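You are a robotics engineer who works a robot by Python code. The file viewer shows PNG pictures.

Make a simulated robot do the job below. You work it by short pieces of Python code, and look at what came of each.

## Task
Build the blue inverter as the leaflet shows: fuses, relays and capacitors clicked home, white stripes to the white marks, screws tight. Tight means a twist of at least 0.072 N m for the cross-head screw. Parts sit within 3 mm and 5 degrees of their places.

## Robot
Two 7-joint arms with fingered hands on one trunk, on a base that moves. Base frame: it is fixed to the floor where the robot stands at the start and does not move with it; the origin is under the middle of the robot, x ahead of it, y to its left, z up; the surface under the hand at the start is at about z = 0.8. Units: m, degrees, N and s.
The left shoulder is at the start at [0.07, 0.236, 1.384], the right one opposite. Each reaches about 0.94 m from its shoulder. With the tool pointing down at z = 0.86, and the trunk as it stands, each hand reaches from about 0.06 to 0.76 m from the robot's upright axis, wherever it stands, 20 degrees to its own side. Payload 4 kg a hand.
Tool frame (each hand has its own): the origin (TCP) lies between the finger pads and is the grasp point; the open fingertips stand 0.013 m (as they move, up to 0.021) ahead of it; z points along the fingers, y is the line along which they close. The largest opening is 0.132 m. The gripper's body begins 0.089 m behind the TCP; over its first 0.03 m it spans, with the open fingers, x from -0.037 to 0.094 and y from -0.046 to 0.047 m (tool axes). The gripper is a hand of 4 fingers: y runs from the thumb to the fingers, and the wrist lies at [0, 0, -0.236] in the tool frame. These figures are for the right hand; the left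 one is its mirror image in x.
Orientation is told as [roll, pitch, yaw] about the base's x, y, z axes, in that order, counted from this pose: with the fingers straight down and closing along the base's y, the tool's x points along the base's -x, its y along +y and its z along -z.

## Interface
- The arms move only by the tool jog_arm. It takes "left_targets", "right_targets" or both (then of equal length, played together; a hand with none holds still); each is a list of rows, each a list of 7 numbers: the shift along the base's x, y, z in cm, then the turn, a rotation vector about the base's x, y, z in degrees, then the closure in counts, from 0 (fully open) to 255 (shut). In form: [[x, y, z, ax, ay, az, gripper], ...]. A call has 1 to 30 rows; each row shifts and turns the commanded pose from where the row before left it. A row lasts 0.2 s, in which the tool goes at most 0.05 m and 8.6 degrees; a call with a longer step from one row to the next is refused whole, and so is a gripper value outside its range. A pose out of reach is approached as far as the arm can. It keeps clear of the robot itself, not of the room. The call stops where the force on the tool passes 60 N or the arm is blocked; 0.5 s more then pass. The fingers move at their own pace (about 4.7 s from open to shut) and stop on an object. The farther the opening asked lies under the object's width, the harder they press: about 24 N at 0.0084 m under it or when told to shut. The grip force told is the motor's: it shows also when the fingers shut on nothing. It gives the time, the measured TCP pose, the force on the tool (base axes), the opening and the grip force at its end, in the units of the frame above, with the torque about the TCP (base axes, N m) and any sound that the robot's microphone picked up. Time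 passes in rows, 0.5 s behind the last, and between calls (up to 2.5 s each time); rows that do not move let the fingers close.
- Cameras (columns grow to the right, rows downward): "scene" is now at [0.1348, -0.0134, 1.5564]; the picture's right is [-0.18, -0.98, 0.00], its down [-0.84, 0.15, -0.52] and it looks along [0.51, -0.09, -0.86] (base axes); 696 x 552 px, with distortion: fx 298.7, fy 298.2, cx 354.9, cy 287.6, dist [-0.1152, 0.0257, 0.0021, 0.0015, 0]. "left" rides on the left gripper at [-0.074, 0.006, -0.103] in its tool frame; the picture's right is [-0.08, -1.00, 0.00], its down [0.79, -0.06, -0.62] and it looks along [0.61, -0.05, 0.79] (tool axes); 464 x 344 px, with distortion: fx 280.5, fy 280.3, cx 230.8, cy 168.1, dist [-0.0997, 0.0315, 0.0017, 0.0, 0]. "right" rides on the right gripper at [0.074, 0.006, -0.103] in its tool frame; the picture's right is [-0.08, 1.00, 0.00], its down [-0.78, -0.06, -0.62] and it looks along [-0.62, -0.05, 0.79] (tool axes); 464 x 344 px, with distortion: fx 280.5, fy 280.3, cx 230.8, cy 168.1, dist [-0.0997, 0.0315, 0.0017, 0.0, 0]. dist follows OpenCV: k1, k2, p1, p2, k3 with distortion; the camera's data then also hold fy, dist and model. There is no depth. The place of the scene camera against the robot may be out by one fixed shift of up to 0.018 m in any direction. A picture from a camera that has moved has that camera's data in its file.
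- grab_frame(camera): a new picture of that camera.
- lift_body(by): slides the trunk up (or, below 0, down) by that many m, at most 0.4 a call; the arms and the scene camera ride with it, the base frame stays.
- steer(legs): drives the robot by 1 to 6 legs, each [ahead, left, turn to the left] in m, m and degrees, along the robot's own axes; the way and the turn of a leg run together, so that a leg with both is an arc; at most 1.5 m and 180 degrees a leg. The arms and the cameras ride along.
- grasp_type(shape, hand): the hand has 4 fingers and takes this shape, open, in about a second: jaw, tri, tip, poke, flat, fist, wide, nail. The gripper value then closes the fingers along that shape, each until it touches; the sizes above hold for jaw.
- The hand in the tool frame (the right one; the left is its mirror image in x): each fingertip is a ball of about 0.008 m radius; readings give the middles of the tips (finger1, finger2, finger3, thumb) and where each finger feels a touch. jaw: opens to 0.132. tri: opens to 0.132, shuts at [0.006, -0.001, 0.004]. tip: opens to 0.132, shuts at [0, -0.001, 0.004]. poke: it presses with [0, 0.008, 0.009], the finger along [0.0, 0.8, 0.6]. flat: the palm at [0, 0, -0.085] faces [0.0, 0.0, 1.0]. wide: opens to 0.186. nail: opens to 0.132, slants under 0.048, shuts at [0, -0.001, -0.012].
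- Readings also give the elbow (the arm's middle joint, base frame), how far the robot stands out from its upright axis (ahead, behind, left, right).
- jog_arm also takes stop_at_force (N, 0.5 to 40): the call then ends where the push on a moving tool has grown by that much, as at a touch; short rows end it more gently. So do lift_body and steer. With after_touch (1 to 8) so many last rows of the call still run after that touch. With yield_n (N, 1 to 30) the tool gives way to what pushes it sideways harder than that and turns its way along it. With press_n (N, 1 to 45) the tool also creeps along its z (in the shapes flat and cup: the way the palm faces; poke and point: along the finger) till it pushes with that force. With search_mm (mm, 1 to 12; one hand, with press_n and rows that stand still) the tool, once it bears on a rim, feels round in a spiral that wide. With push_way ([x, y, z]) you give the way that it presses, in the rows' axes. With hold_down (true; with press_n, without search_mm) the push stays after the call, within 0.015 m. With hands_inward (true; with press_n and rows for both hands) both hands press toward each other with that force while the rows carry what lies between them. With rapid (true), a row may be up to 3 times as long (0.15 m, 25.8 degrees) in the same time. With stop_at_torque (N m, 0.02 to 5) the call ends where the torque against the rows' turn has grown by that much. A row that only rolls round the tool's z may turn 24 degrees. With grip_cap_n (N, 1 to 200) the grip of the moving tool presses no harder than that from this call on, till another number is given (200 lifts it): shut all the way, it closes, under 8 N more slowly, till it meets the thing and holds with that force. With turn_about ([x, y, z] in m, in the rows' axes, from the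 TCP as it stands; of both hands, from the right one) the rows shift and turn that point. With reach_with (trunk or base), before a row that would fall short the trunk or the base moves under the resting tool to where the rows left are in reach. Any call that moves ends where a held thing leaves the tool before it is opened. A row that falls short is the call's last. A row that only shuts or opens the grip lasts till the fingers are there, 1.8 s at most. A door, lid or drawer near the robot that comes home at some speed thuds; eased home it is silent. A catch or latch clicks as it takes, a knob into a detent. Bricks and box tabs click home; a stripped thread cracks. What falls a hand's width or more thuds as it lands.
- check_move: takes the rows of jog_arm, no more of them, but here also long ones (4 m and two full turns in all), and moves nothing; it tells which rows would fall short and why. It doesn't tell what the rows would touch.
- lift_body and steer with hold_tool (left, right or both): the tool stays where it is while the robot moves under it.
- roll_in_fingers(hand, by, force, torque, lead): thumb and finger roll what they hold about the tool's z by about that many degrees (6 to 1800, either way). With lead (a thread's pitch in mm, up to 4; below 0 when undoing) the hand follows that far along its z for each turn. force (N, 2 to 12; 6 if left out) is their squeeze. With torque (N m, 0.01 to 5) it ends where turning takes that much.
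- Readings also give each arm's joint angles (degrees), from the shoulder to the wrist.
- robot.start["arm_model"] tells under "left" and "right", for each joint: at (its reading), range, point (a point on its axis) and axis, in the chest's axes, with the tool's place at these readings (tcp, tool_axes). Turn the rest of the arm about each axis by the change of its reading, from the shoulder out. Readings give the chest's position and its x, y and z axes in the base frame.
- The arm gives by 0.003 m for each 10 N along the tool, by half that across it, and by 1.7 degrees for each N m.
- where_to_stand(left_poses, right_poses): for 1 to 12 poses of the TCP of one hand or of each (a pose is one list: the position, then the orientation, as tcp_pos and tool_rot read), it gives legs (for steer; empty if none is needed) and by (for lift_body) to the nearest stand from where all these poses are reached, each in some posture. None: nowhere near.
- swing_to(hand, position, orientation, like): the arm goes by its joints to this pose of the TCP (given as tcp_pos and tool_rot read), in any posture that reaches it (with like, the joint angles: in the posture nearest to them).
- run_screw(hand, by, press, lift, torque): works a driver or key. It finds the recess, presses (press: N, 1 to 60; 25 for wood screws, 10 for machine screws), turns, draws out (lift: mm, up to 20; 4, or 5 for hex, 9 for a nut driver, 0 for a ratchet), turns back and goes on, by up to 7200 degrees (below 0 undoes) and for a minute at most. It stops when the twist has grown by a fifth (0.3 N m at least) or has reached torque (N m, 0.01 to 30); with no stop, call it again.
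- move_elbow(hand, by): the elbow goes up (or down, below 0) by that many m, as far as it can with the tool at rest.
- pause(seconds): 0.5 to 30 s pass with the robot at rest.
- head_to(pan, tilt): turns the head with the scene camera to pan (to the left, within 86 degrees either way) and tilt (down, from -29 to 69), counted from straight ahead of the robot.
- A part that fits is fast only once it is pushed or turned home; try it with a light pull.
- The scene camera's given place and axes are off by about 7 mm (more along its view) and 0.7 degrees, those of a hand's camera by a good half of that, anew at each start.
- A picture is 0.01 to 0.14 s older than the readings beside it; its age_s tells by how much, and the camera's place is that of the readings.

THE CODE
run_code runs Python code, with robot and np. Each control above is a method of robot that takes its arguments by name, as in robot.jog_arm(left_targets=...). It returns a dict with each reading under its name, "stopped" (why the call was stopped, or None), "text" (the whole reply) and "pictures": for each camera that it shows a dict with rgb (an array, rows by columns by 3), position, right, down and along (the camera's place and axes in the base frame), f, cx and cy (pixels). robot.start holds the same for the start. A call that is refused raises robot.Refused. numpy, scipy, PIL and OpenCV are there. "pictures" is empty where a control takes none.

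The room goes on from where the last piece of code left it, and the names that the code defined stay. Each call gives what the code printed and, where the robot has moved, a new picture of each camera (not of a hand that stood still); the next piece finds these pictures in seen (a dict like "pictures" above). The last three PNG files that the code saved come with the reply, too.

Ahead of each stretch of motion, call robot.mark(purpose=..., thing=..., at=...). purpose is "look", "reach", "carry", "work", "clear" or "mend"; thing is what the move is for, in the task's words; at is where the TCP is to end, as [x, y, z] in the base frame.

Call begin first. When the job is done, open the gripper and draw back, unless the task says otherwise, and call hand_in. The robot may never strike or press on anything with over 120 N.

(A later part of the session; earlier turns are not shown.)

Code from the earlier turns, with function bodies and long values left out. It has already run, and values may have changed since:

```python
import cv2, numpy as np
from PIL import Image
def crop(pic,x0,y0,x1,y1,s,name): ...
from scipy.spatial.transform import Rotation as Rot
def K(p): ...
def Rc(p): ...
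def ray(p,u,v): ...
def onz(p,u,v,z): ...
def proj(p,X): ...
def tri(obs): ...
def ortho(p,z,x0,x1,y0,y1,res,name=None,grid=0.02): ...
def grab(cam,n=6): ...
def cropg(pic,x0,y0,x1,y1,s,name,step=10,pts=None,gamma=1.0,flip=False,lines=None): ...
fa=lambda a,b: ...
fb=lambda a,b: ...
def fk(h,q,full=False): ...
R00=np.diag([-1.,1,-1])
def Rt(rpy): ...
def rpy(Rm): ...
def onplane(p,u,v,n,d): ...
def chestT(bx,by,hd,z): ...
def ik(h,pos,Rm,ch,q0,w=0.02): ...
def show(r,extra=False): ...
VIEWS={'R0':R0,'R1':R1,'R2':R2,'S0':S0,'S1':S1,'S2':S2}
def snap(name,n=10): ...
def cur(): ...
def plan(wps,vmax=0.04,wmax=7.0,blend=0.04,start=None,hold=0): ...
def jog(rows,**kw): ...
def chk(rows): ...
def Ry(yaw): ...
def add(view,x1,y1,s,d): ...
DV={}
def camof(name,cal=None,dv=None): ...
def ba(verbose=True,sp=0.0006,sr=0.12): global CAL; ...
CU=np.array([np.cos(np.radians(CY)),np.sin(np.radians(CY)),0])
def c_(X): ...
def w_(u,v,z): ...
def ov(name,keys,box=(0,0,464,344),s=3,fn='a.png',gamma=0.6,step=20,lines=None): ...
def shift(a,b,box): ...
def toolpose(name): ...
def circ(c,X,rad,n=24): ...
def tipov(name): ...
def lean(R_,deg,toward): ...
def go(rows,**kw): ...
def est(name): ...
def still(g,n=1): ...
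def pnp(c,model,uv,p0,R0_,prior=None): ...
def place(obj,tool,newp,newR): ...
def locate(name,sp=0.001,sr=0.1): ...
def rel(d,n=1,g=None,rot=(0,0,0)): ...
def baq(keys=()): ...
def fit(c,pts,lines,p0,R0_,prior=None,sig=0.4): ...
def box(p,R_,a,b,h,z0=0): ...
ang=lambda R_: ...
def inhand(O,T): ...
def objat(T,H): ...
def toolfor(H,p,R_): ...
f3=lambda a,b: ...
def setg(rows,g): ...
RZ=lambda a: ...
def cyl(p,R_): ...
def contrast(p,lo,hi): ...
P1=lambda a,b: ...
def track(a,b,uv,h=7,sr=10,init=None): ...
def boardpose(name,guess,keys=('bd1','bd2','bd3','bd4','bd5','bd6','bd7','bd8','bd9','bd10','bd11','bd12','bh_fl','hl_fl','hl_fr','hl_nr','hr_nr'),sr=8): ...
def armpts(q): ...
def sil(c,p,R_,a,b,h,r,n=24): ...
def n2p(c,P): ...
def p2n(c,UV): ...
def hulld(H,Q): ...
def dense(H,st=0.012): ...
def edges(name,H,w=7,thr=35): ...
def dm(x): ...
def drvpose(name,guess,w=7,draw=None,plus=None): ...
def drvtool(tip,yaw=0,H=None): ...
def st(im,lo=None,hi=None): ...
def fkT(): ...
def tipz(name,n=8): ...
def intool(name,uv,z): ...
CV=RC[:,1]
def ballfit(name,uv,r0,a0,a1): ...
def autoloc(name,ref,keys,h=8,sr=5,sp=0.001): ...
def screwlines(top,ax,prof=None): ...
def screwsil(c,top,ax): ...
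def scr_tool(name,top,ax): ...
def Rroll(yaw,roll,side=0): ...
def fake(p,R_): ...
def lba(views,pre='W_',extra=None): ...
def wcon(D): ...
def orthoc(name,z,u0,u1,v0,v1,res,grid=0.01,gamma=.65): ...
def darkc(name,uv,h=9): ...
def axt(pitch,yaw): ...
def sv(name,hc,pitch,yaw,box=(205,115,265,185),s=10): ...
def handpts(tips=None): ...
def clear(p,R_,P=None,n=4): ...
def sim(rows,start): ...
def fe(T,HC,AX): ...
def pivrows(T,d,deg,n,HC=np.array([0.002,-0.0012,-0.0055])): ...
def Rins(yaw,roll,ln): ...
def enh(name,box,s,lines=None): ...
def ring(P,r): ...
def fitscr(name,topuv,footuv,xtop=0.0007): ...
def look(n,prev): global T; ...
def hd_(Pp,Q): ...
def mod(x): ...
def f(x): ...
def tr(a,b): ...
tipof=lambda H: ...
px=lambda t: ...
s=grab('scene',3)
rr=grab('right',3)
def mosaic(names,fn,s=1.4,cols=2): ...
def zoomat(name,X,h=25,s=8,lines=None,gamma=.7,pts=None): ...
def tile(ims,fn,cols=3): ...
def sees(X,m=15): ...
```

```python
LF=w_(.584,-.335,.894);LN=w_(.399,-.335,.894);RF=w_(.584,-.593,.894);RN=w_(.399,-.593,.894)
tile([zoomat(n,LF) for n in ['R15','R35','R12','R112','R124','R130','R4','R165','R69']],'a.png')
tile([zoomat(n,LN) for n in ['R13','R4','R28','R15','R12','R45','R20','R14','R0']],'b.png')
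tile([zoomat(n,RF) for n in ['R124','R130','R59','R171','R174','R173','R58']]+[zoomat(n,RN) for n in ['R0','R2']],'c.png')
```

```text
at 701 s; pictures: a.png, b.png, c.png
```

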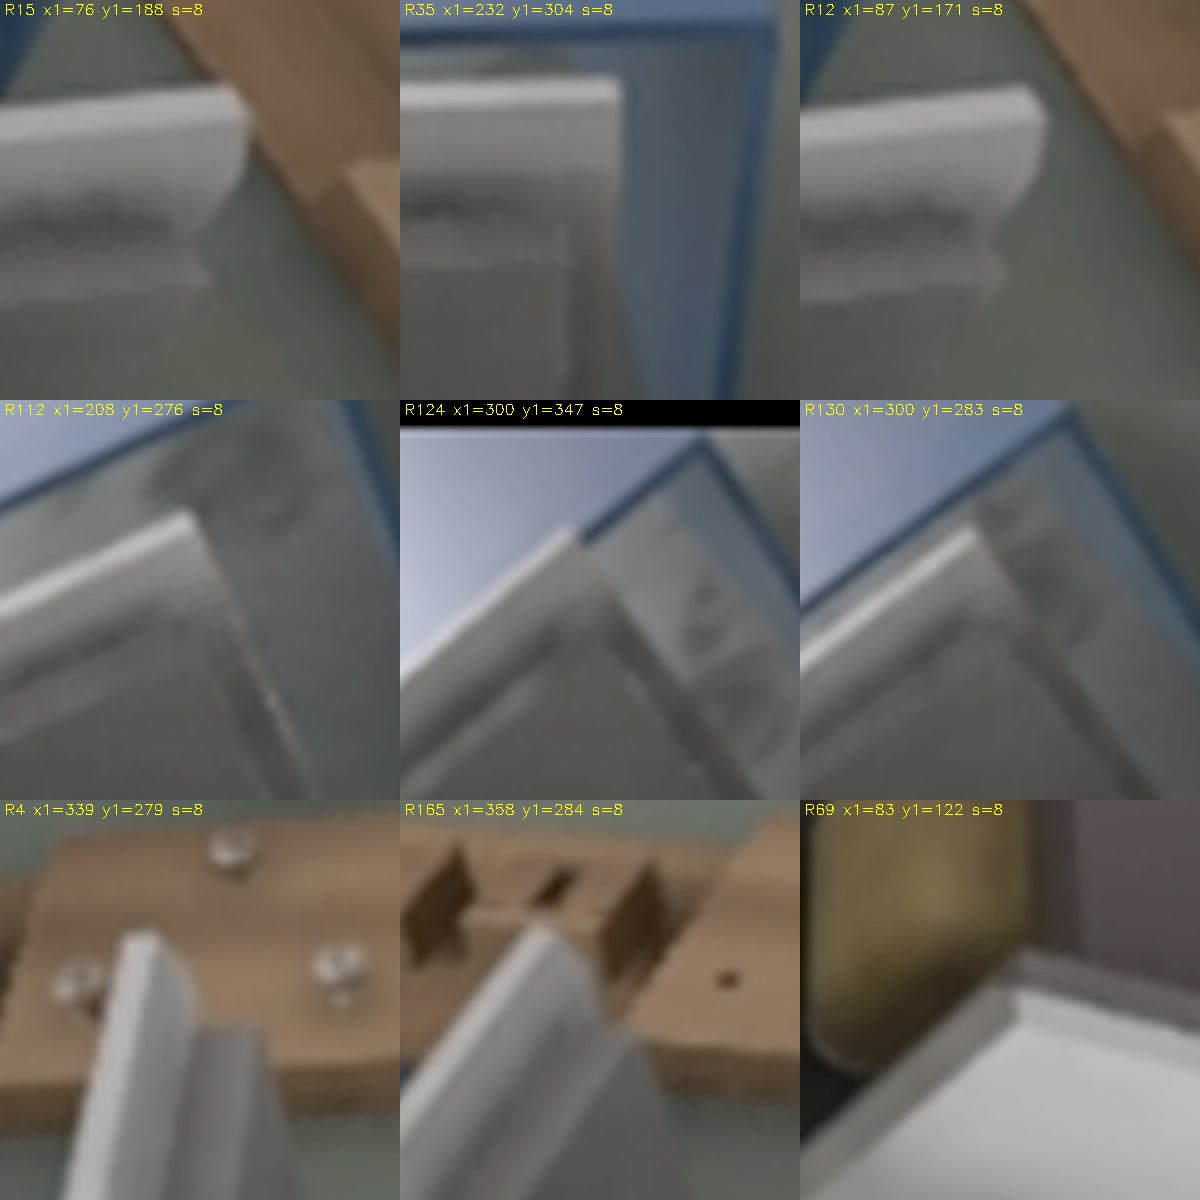

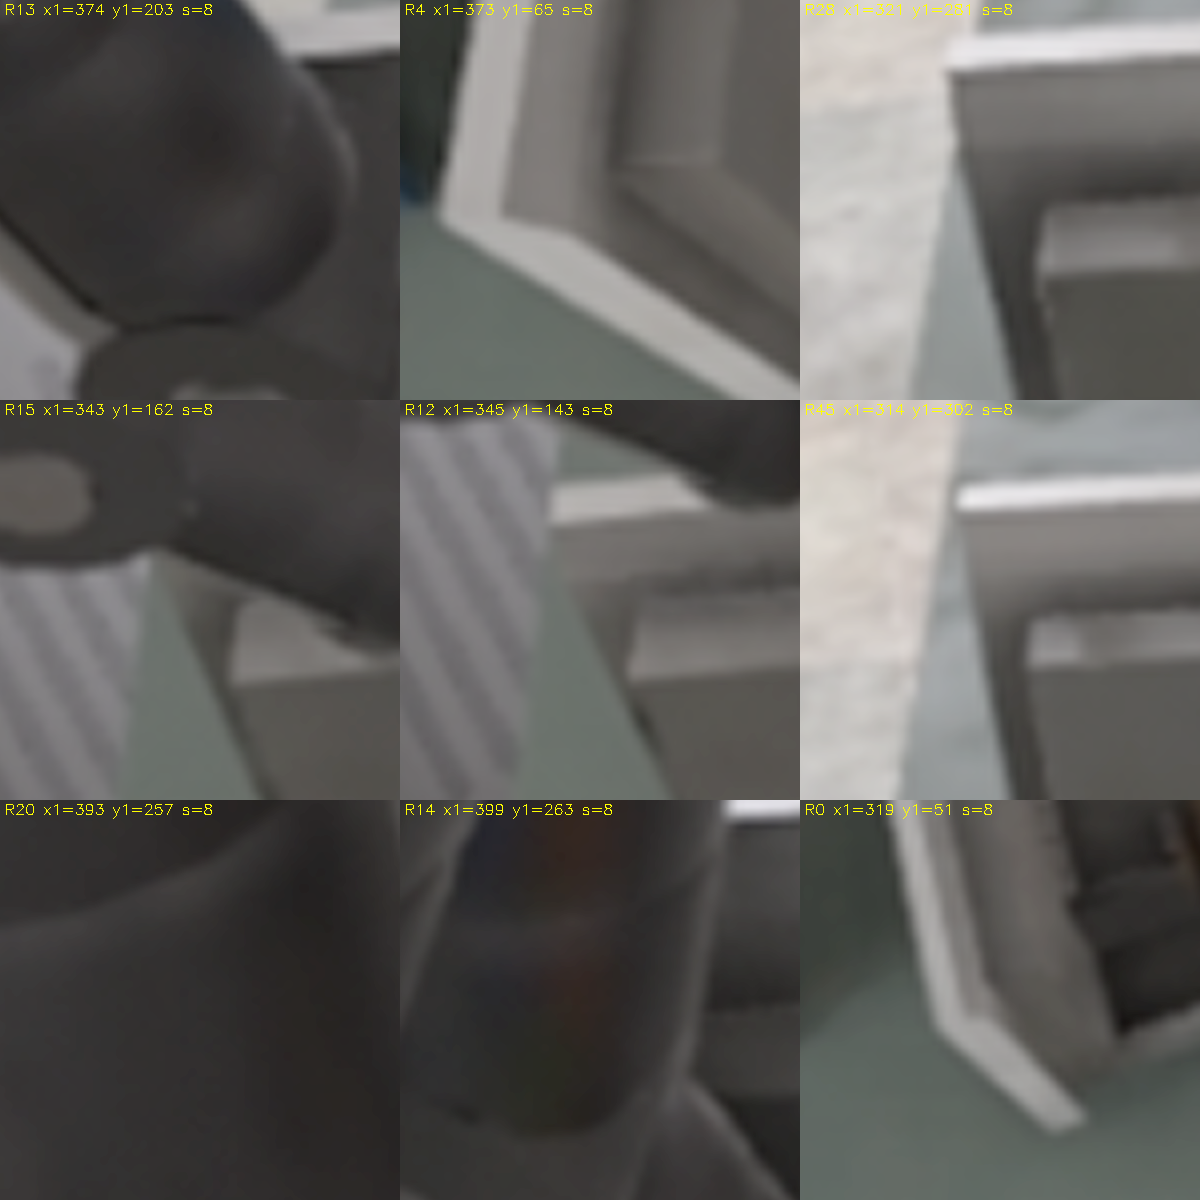

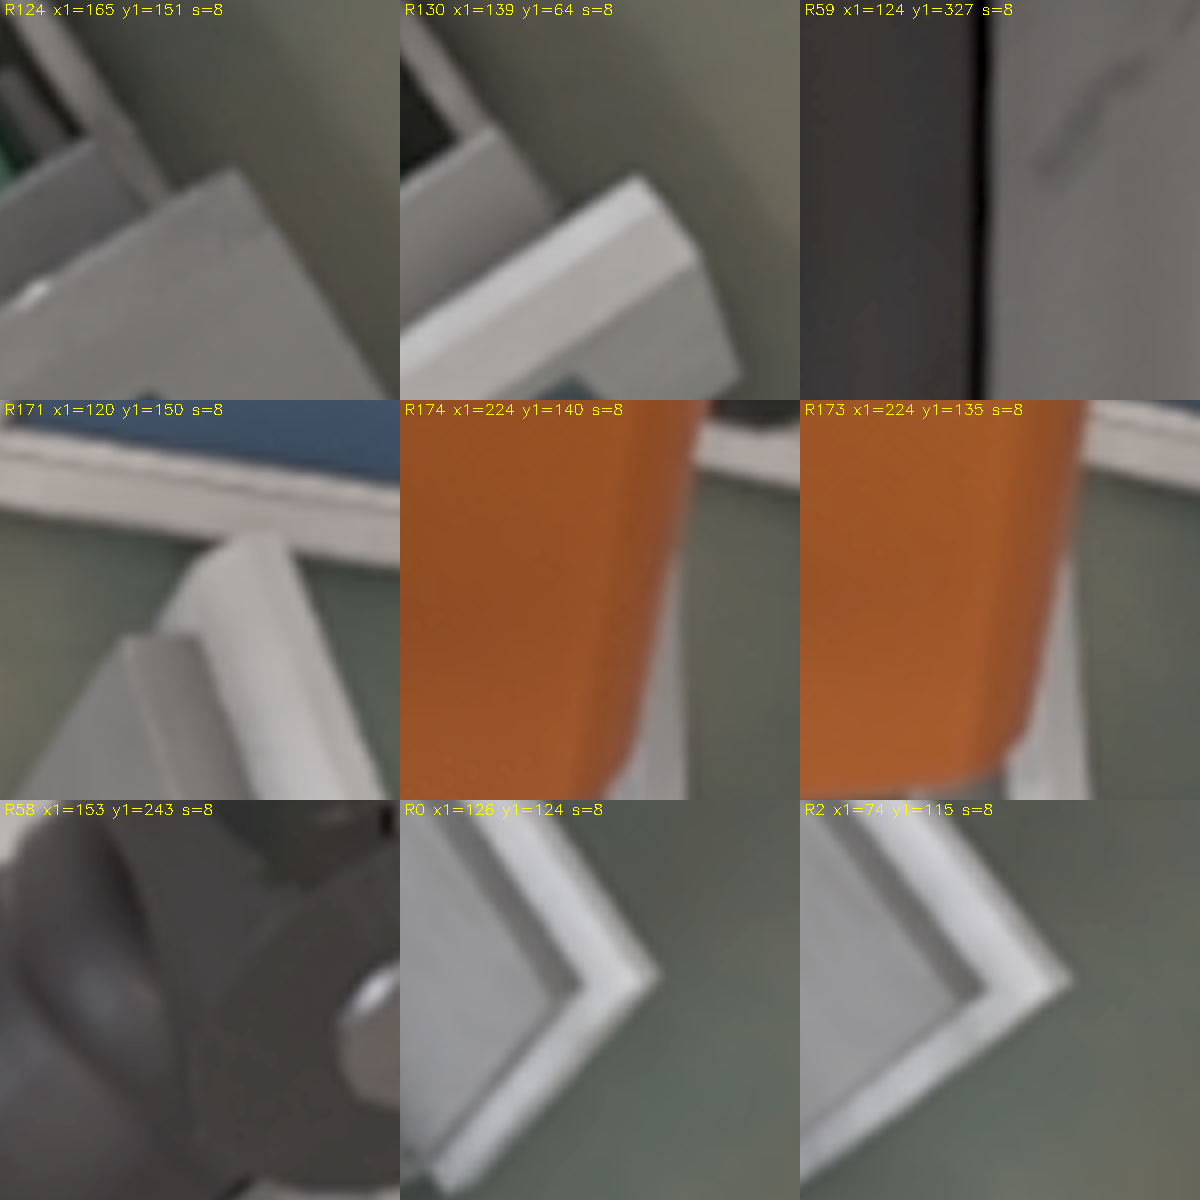

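```python
def zc(name,X,h=25):
    u,v=proj(camof(name),X)[0]; return int(round(u))+h,int(round(v))+h
def T(X,d,h=25,s=8,label=''):
    obs=[]
    for n,(a,b) in d.items():
        x1,y1=zc(n,X,h); obs.append((camof(n),x1-a/s,y1-b/s))
    P_,res=tri(obs); print(label,np.round(c_(P_),4),[r_.tolist() for r_ in res]); return P_
G={}
G['LFo']=T(LF,dict(R15=(232,85),R12=(229,88),R4=(124,134),R165=(130,127),R35=(220,79)),label='LF outer top')
G['LFi']=T(LF,dict(R15=(251,118),R12=(247,120),R4=(158,132),R165=(155,130),R35=(223,100)),label='LF inner top')
G['LFc']=T(LF,dict(R15=(238,182),R12=(237,180),R4=(190,178),R165=(187,168)),label='LF chamfer')
G['LFw']=T(LF,dict(R15=(211,281),R12=(208,274),R4=(257,229),R165=(238,237),R35=(168,258),R69=(222,150)),label='LF wall')
G['LNo']=T(LN,dict(R4=(40,217),R28=(146,42),R12=(152,88),R45=(158,88)),label='LN outer top')
G['LNi']=T(LN,dict(R4=(102,216),R28=(147,72),R12=(147,126),R45=(158,110)),label='LN inner top')
G['LNw']=T(LN,dict(R4=(320,160),R28=(237,275),R15=(232,285),R12=(228,282),R45=(230,267)),label='LN wall')
G['LNb']=T(LN,dict(R4=(222,168),R28=(245,210),R45=(237,222),R12=(242,200)),label='LN wall at bezel')
G['RFi']=T(RF,dict(R124=(235,168),R130=(260,200),R171=(243,133)),label='RF inner top')
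G['RFo']=T(RF,dict(R124=(268,222),R130=(298,255),R171=(285,135)),label='RF outer top')
G['RFc']=T(RF,dict(R130=(238,175),R171=(195,168)),label='RF chamfer')
G['RFw']=T(RF,dict(R124=(98,138),R130=(90,122),R171=(125,235)),label='RF wall')
G['RFb']=T(RF,dict(R130=(155,210),R171=(197,238)),label='RF wall at bezel')
```

```text
LF outer top [ 0.5867 -0.3277  0.9016] [[0.8, 0.6], [0.6, 0.2], [-0.1, -0.0], [-1.1, -0.2], [-0.4, 0.6]]
LF inner top [ 0.5864 -0.3315  0.9017] [[0.7, 0.8], [0.6, 0.3], [0.1, -0.1], [-1.4, -0.2], [-0.2, 0.5]]
LF chamfer [ 0.5871 -0.3336  0.8956] [[0.6, 1.0], [0.6, 0.4], [0.2, 0.6], [-1.4, -0.6]]
LF wall [ 0.5811 -0.3416  0.8922] [[1.2, 0.7], [1.0, -0.3], [-0.3, 0.5], [-1.1, 0.7], [-0.3, -0.2], [-0.2, -0.7]]
LN outer top [ 0.3961 -0.328   0.9013] [[-0.3, -0.8], [-0.3, -0.1], [-0.0, 0.0], [-0.2, 0.4]]
LN inner top [ 0.3963 -0.3317  0.9013] [[-0.2, -0.2], [0.3, -0.3], [-0.3, 0.1], [-0.0, 0.4]]
LN wall [ 0.4015 -0.3419  0.8922] [[-0.1, -0.1], [-0.2, -0.6], [0.2, 0.3], [-0.2, -0.1], [0.1, 0.4]]
LN wall at bezel [ 0.4017 -0.3347  0.8922] [[1.2, 0.5], [-0.5, -0.5], [0.2, 0.4], [0.5, -1.0]]
RF inner top [ 0.5866 -0.5959  0.9011] [[-0.2, 0.1], [0.1, 0.3], [-0.2, -0.2]]
RF outer top [ 0.5863 -0.5995  0.9014] [[-0.1, -0.4], [0.3, 0.0], [0.1, 0.2]]
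RF chamfer [ 0.5867 -0.5933  0.895 ] [[-0.0, 0.1], [-0.1, -0.1]]
RF wall [ 0.5812 -0.5856  0.8922] [[0.4, 0.6], [-0.6, -0.2], [-0.1, -0.3]]
RF wall at bezel [ 0.5809 -0.5922  0.8925] [[0.2, -0.7], [0.4, 0.3]]
at 701 s; pictures: none, as the robot has not moved
```

```python
DFR=w_(.611,-.279,.883);DNR=w_(.424,-.278,.883);DFL=w_(.612,-.022,.883);DNL=w_(.426,-.021,.883);DFRb=w_(.611,-.279,.803);DNRb=w_(.424,-.278,.803)
for nm,X in dict(DFR=DFR,DNR=DNR,DFL=DFL,DNL=DNL,DFRb=DFRb,DNRb=DNRb,HR=w_(.518,-.2,.905),HL=w_(.518,-.1,.905)).items(): print(nm,[n for d,n in sees(X,8)])
tile([zoomat(n,DFR,s=6) for d,n in sees(DFR,8)][:16],'a.png',4)
tile([zoomat(n,DNR,s=6) for d,n in sees(DNR,8)][:12],'b.png',4)
tile([zoomat(n,DFRb,s=6) for d,n in sees(DFRb,8)][:16],'c.png',4)
```

```text
DFR ['R33', 'R32', 'R34', 'R69', 'R13', 'R48', 'R68', 'R35', 'R15', 'R45', 'R12', 'R169', 'R40', 'R172', 'R4', 'R165', 'R112', 'R130', 'R177', 'R176', 'R175', 'R178', 'R2', 'R0']
DNR ['R14', 'R4', 'R22', 'R21', 'R13', 'R20', 'R28', 'R15', 'R35', 'R12', 'R45', 'R116', 'R117', 'R114', 'R115', 'R118', 'R113', 'R129', 'R128', 'R2', 'R0', 'R127', 'R177', 'R125', 'R176', 'R175', 'R178', 'R130', 'R124', 'R112']
DFL ['R16', 'R54', 'R43', 'R48', 'R7', 'R6', 'R15', 'R12', 'R130', 'R175', 'R178']
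DNL ['R15', 'R12', 'R177', 'R176', 'R125', 'R175', 'R178', 'R112', 'R124', 'R130']
DFRb ['R33', 'R22', 'R21', 'R49', 'R14', 'R32', 'R20', 'R34', 'R69', 'R13', 'R48', 'R118', 'R28', 'R114', 'R46', 'R113', 'R15', 'R6', 'R171', 'R35', 'R170', 'R58', 'R45', 'R12', 'R169', 'R40', 'R172', 'R4', 'R127', 'R125', 'R112', 'R165', 'R124', 'R130', 'R177', 'R176', 'R175', 'R178', 'R2', 'R0']
DNRb ['R14', 'R4', 'R22', 'R21', 'R13', 'R50', 'R165', 'R156', 'R20', 'R28', 'R40', 'R155', 'R153', 'R154', 'R152', 'R151', 'R160', 'R46', 'R159', 'R161', 'R162', 'R163', 'R158', 'R15', 'R157', 'R12', 'R35', 'R45', 'R150', 'R116', 'R117', 'R114', 'R115', 'R49', 'R118', 'R113', 'R129', 'R128', 'R48', 'R127', 'R0', 'R125', 'R177', 'R176', 'R175', 'R112', 'R130', 'R124', 'R178']
HR ['R13', 'R40', 'R15', 'R12', 'R2', 'R0', 'R112', 'R177', 'R124', 'R176', 'R130', 'R175', 'R178']
HL ['R40', 'R15', 'R12', 'R112', 'R176', 'R175', 'R130', 'R178']
at 701 s; pictures: a.png, b.png, c.png
```

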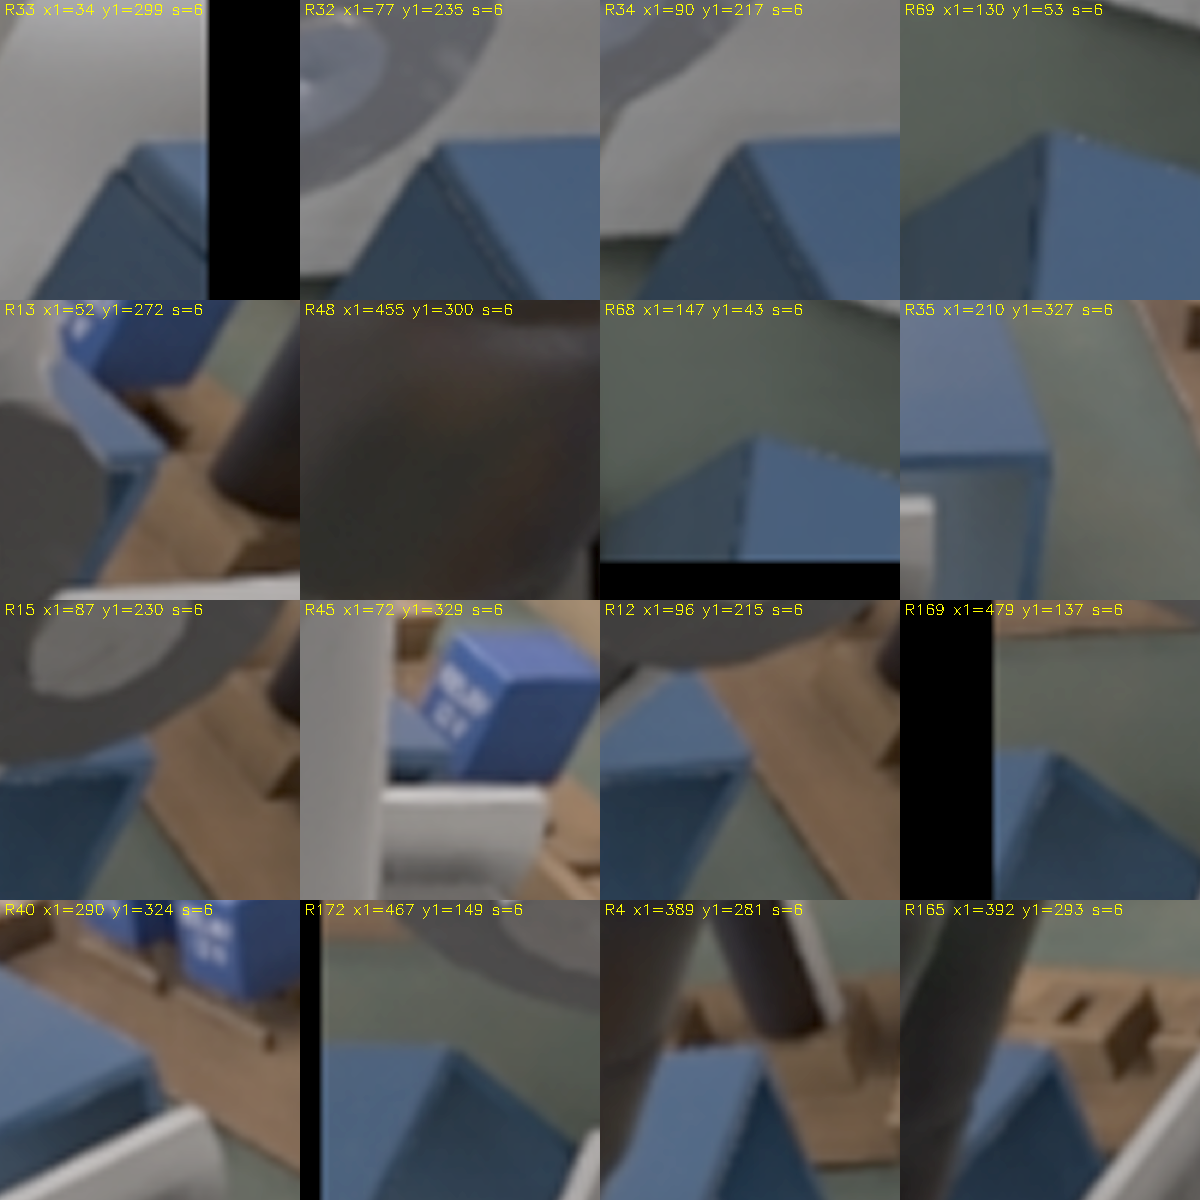

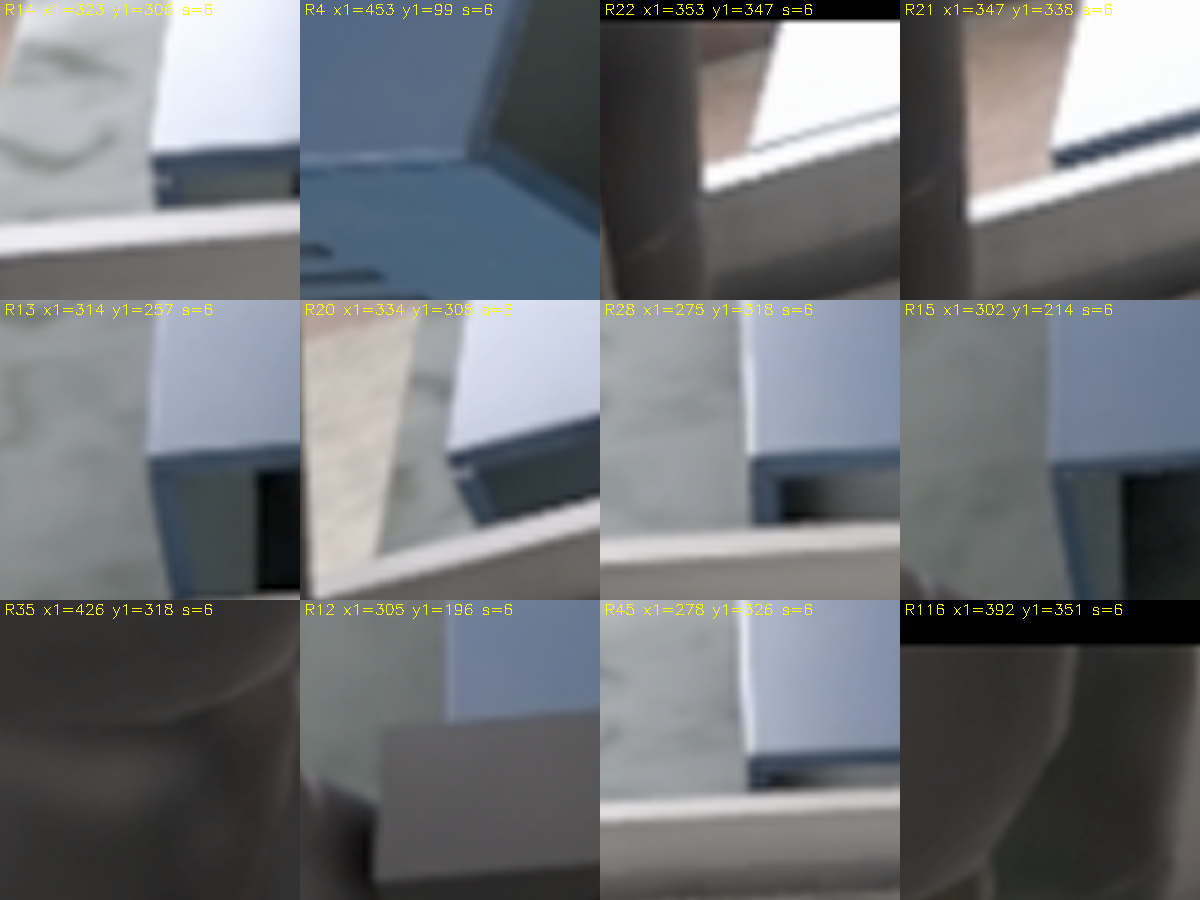

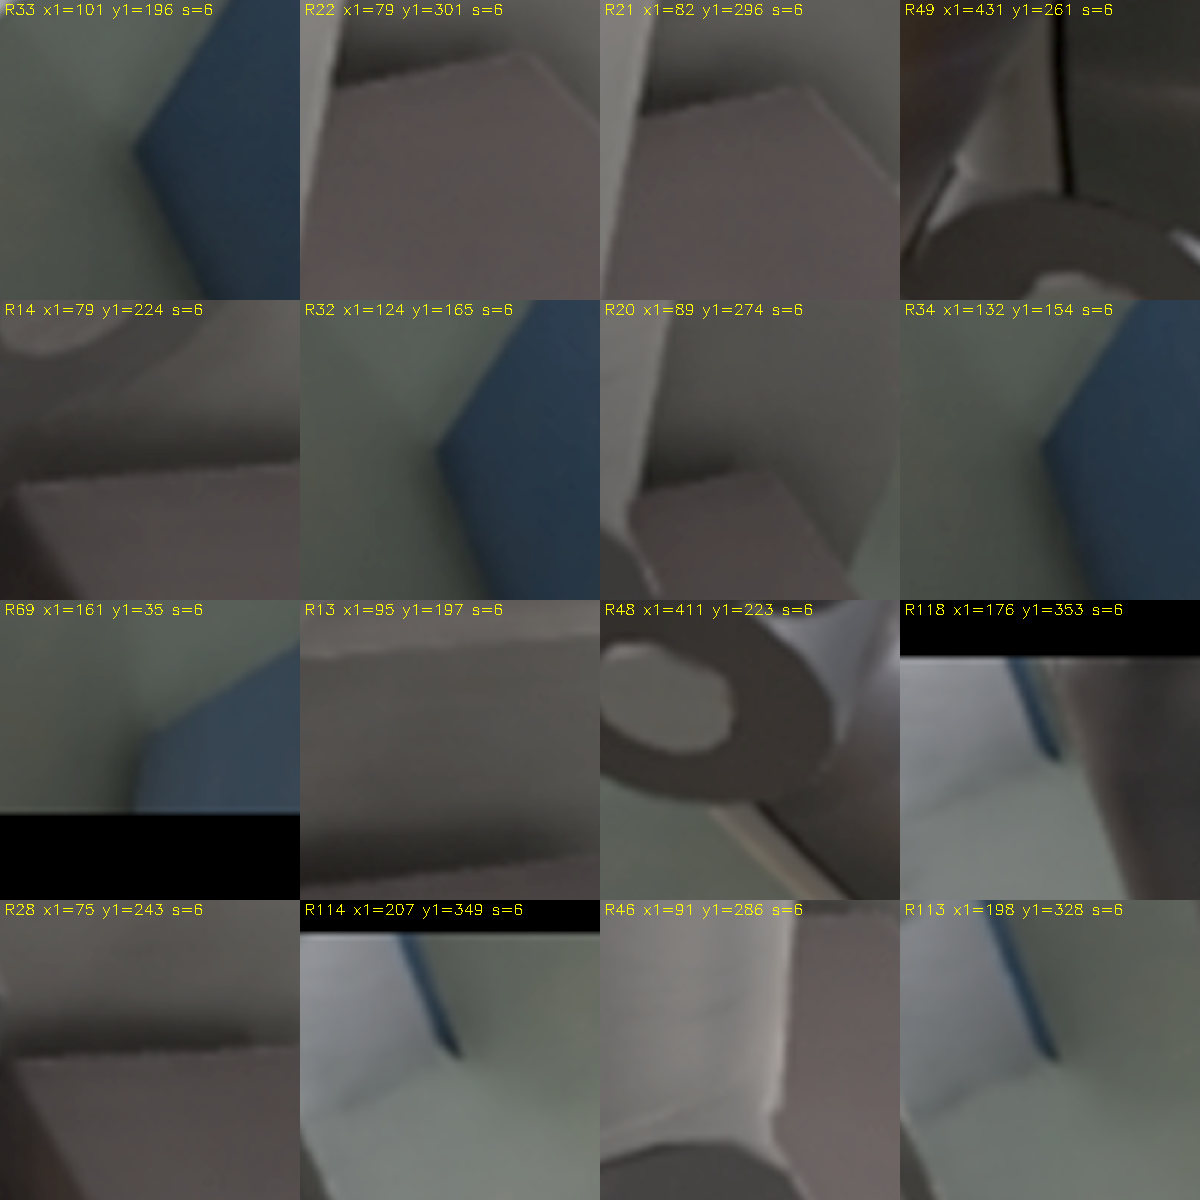

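```python
G['DFR']=T(DFR,dict(R33=(138,143),R32=(138,143),R34=(140,143),R69=(148,131),R13=(163,153),R68=(158,134),R35=(152,153),R15=(155,160),R12=(155,158),R169=(153,149),R40=(153,158),R172=(150,145),R4=(158,148),R165=(148,145)),s=6,label='DFR')
G['DNR']=T(DNR,dict(R14=(150,158),R4=(170,155),R21=(150,150),R13=(147,158),R20=(146,157),R28=(146,158),R15=(150,165),R45=(143,156)),s=6,label='DNR')
G['DFRb']=T(DFRb,dict(R33=(133,152),R32=(137,153),R34=(141,152),R69=(143,145),R118=(163,165),R114=(163,160),R113=(161,162)),s=6,label='DFRb')
HR=w_(.518,-.2,.903);HL=w_(.518,-.1,.903)
tile([zoomat(n,DFL,s=6) for d,n in sees(DFL,8)][:12],'a.png',4)
tile([zoomat(n,DNL,s=6) for d,n in sees(DNL,8)][:12],'b.png',4)
tile([zoomat(n,HR,s=8) for n in ['R13','R40','R15','R12','R2','R112']]+[zoomat(n,HL,s=8) for n in ['R40','R12','R112']],'c.png',3)
```

```text
DFR [ 0.6111 -0.2803  0.8832] [[-0.5, 0.3], [-0.7, 0.6], [-0.5, 0.1], [-0.6, -0.9], [0.8, -0.4], [1.1, -0.8], [-0.3, 0.3], [0.4, 0.8], [0.4, 0.2], [-0.3, -0.0], [-0.0, 0.8], [-0.8, -0.4], [-0.3, 0.3], [-1.7, -0.5]]
DNR [ 0.4238 -0.2799  0.883 ] [[0.4, 0.2], [0.7, 0.4], [0.4, -1.1], [0.3, -0.6], [0.2, -0.1], [-0.6, -0.3], [0.3, 0.4], [-0.8, 0.4]]
DFRb [ 0.6117 -0.2802  0.8008] [[-0.1, -0.1], [0.1, -0.3], [0.2, 0.3], [-0.0, -0.0], [0.1, 0.1], [0.0, -0.3], [0.0, 0.1]]
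at 701 s; pictures: a.png, b.png, c.png
```

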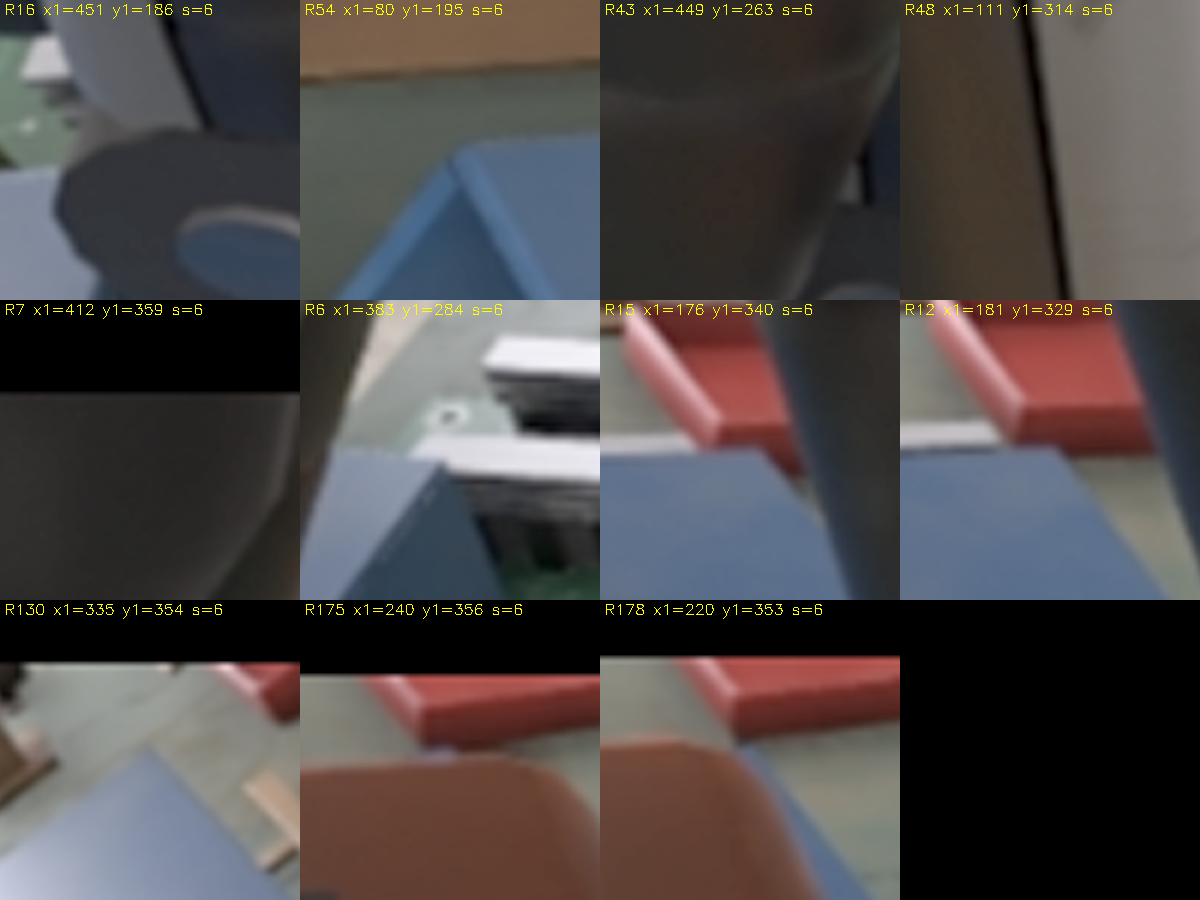

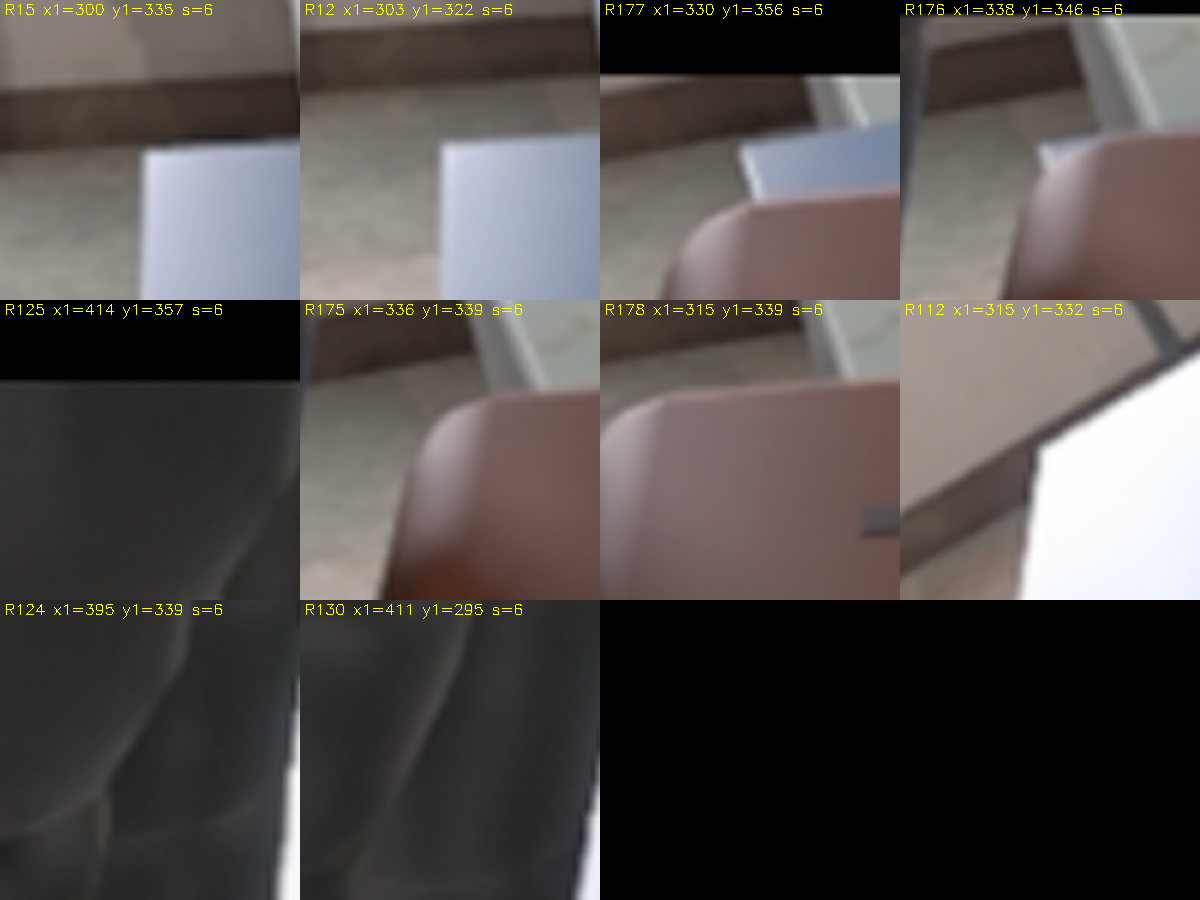

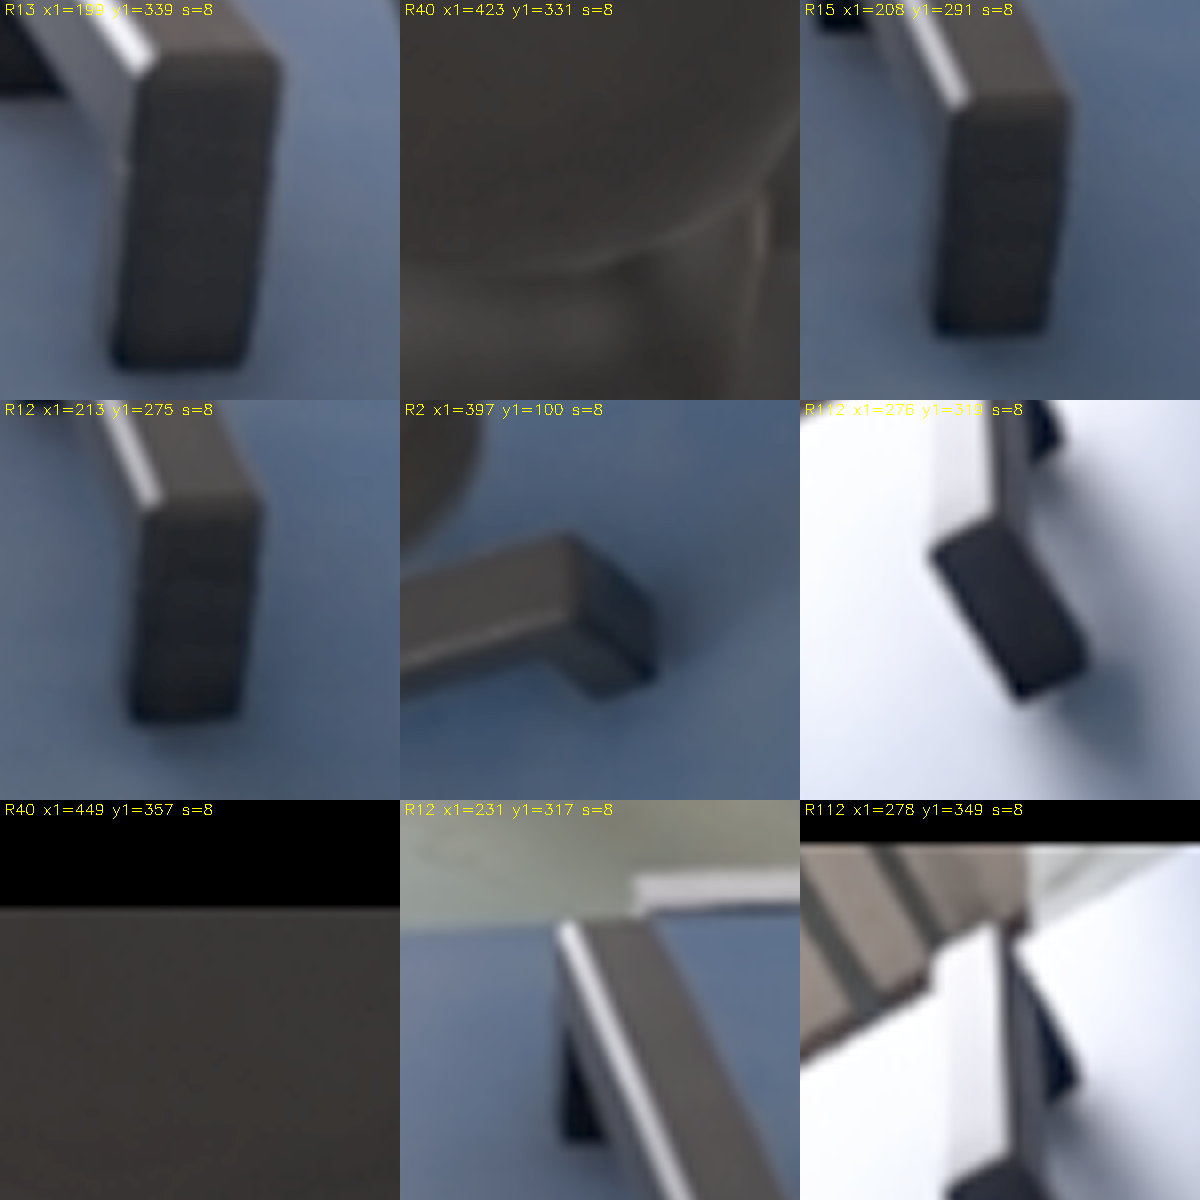

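```python
G['DFL']=T(DFL,dict(R54=(161,143),R6=(143,161),R15=(162,150),R12=(158,149),R130=(150,146),R175=(152,148),R178=(150,145)),s=6,label='DFL')
for n,(a,b) in dict(R15=(143,152),R12=(140,144),R177=(139,148),R176=(139,147),R112=(137,149)).items():
    x1,y1=zc(n,DNL); print(n,np.round(c_(onz(camof(n),x1-a/6,y1-b/6,.8831)),4))
G['HRnb']=T(HR,dict(R13=(108,372),R15=(130,338),R12=(126,326),R2=(260,280),R112=(220,305)),label='post near bottom')
G['HRfb']=T(HR,dict(R13=(246,368),R15=(246,335),R12=(241,320),R2=(253,205),R112=(293,268)),label='post far bottom')
G['HRnt']=T(HR,dict(R13=(137,68),R15=(150,105),R12=(142,104),R2=(175,215),R112=(127,150)),label='near top')
G['HRft']=T(HR,dict(R13=(285,60),R15=(275,98),R12=(267,97),R2=(172,130),R112=(200,113)),label='far top')
x1,y1=zc('R13',HR); c=camof('R13'); print('bar underside',np.round(c_(onplane(c,x1-125/8,y1-168/8,G['HRnt'],CV)),4) if True else '')
for n,(a,b) in dict(R12=(155,122),R112=(130,153)).items():
    x1,y1=zc(n,HL); print(n,np.round(c_(onz(camof(n),x1-a/8,y1-b/8,G['HRnt'][2])),4))
```

```text
DFL [ 0.6122 -0.0238  0.8842] [[-1.6, 0.9], [-0.2, 1.3], [1.2, 0.4], [0.5, -0.2], [-0.3, -0.3], [-0.2, -0.5], [-0.9, -0.4]]
R15 [ 0.4241 -0.021   0.8831]
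R12 [ 0.4234 -0.0189  0.8831]
R177 [ 0.4232 -0.0187  0.8831]
R176 [ 0.4237 -0.0173  0.8831]
R112 [ 0.4211 -0.0169  0.8831]
post near bottom [ 0.5105 -0.2006  0.8848] [[-0.4, -0.4], [-0.1, 0.4], [-0.4, -0.1], [0.4, -0.2], [0.5, -0.4]]
post far bottom [ 0.5252 -0.2006  0.8844] [[0.4, -0.6], [0.4, 0.5], [0.2, -0.2], [0.2, 1.0], [0.1, -0.3]]
near top [ 0.5105 -0.1997  0.9158] [[-0.3, -0.1], [-0.3, 0.3], [-0.6, -0.5], [0.7, -0.1], [0.7, -0.6]]
far top [ 0.5249 -0.2005  0.9161] [[0.1, -0.5], [0.2, 0.1], [0.2, -0.6], [0.4, 0.8], [0.3, -0.0]]
bar underside [ 0.6114  0.2387 -0.1318]
R12 [ 0.5104 -0.1012  0.9158]
R112 [ 0.5093 -0.0965  0.9158]
at 701 s; pictures: none, as the robot has not moved
```

```python
LC=w_(.5177,-.1518,.8831); Rg=Ry(105.35)
p0,R0_=cur()
pg=w_(.5177,-.1518,.9143)+Rg@np.array([0,.001,0])-np.array([.0003,.0007,.0005])
rows=plan([(w_(.765,-.024,.972),None,None),(pg+[0,0,.05]+0.004*CU,Rg,190),(pg,Rg,198)],vmax=.04,wmax=8,blend=.035)
chk(rows)
for p,R_ in sim(rows,cur()): print(np.round(c_(p),3),np.round(Rot.from_matrix(R_@R00.T).as_euler('xyz',degrees=True),1))
pl=pg+w_(.4913-.5177,-.4637+.1518,0)
def longrows(wps):
    pp,Rp=cur(); out=[]
    for p,R_ in wps: out.append([*map(float,(p-pp)*100),*map(float,np.degrees(Rot.from_matrix(R_@Rp.T).as_rotvec())),143.]); pp,Rp=p,R_
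    return out
chk(longrows([(w_(.765,-.024,.972),R0_),(pg+[0,0,.05],Rg),(pg,Rg),(pg+[0,0,.125],Rg),(pl+[0,0,.125],Rg),(pl+[0,0,.012],Rg)]))
```

```text
17 rows: every row is in reach
right fingertips at the last pose, as now bent (base frame): [[0.509, -0.043, 0.909], [0.502, -0.021, 0.909], [0.496, 0.002, 0.909], [0.576, 0.0, 0.91]]
[ 0.841 -0.022  0.96 ] [ 1.6  0.7 13.4]
[ 0.809 -0.023  0.965] [ 1.6  0.7 13.4]
[ 0.771 -0.027  0.97 ] [ 1.6  0.7 13.4]
[ 0.747 -0.034  0.971] [ 1.5  0.6 20.3]
[ 0.725 -0.045  0.971] [ 1.5  0.4 28.2]
[ 0.704 -0.056  0.97 ] [ 1.3  0.3 36.2]
[ 0.683 -0.067  0.969] [ 1.2  0.2 44.1]
[ 0.662 -0.078  0.969] [ 1.1  0.1 52. ]
[ 0.641 -0.089  0.968] [ 0.9  0.  59.9]
[ 0.62  -0.1    0.967] [ 0.8 -0.  67.8]
[ 0.599 -0.111  0.966] [ 0.6 -0.1 75.8]
[ 0.578 -0.122  0.966] [ 0.4 -0.1 83.7]
[ 0.557 -0.133  0.965] [ 0.3 -0.1 91.6]
[ 0.538 -0.143  0.963] [ 0.1 -0.  99.5]
[ 0.522 -0.151  0.951] [  0.    0.  105.4]
[ 0.517 -0.152  0.925] [  0.    0.  105.4]
[ 0.516 -0.152  0.914] [  0.    0.  105.4]
6 rows: right hand would fall short: row 4 (row 4: joint 4 at its end (1 is at the shoulder); short by 0.048 m and 0.0 degrees; another posture of the arm reaches the last pose; with reach_with the robot looks for a place from which the rows are in reach)
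right fingertips at the last pose, as now bent (base frame): [[0.567, -0.35, 0.921], [0.561, -0.328, 0.921], [0.555, -0.306, 0.921], [0.634, -0.308, 0.922]]
at 701 s; pictures: scene
```

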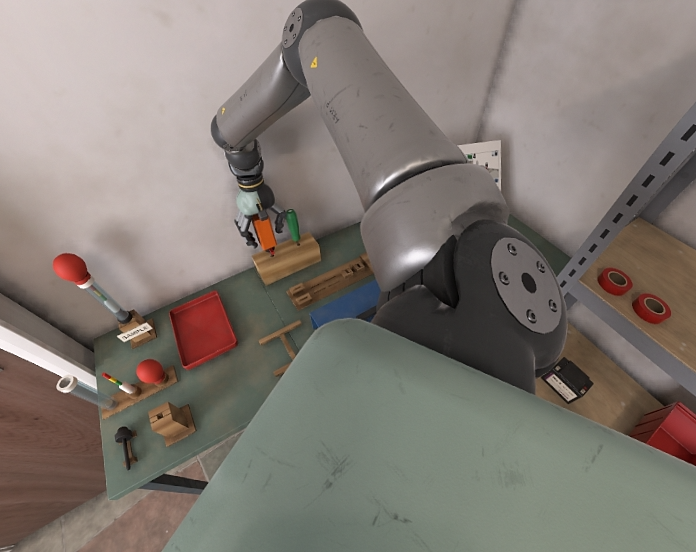

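```python
pa=pg+[0,0,.028]
rows=plan([(w_(.765,-.024,.970),None,None),(pg+[0,0,.046]+0.002*CU,Rg,182),(pa,Rg,188)],vmax=.04,wmax=8,blend=.035)
rows+= [[0,0,-.9,0,0,0,188.],[0,0,-.9,0,0,0,188.],[0,0,-.7,0,0,0,188.],[0,0,-.3,0,0,0,188.]]
for p,R_ in sim(rows,cur())[-9:]: print(np.round(c_(p),4))
robot.mark(purpose='reach',thing='blue lid (its handle)',at=[float(x) for x in pg])
r=go(rows)
snap('R182')
def lidlines(O):
    """O=(p,R) centre of the top face, R columns u,v,z"""
    p,R_=O; f=lambda a,b,c:p+R_@np.array([a,b,c]); a,b=.0937,.1283
    seg=lambda A,B:np.linspace(A,B,12)
    L=[seg(f(a,b,0),f(-a,b,0)),seg(f(a,b,0),f(a,-.02,0)),seg(f(-a,b,0),f(-a,-.02,0))]
    a,b,h=.007,.0485,.0335
    L+=[seg(f(a,b,h),f(-a,b,h)),seg(f(a,b,h),f(a,-b,h)),seg(f(-a,b,h),f(-a,-b,h)),seg(f(a,-b,h),f(-a,-b,h)),seg(f(a,-b,0),f(-a,-b,0))]
    return L
Rl=Rot.from_euler('z',15.35,degrees=True).as_matrix()
ov('R182',[],lines=lidlines((LC,Rl)),s=2.6,step=0,gamma=.8)
```

```text
[ 0.5689 -0.1261  0.9619]
[ 0.5487 -0.1365  0.9611]
[ 0.5319 -0.1452  0.9594]
[ 0.5175 -0.1523  0.9519]
[ 0.5162 -0.1524  0.9418]
[ 0.5162 -0.1524  0.9328]
[ 0.5162 -0.1524  0.9238]
[ 0.5162 -0.1524  0.9168]
[ 0.5162 -0.1524  0.9138]
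t 705.1 stop None | tcp [0.5365, -0.0092, 0.9158] [-0.3, 0.0, 105.4] F [0.0, 0.5, 0.5] T [0.01, -0.02, 0.03] open 0.0332 gf 0.1
   q [-9.6, 122.7, -43.4, 138.4, -29.4, -9.8, -28.4] elbow [0.5233, -0.1534, 1.4731] v -0.281 chest [0.0604, 0.145, 1.3123]
   >> right joints allow a turn about the tool's z of: [200.0, -140.0]
   >> stops so far: 1
at 705 s; pictures: scene, right, a.png
```

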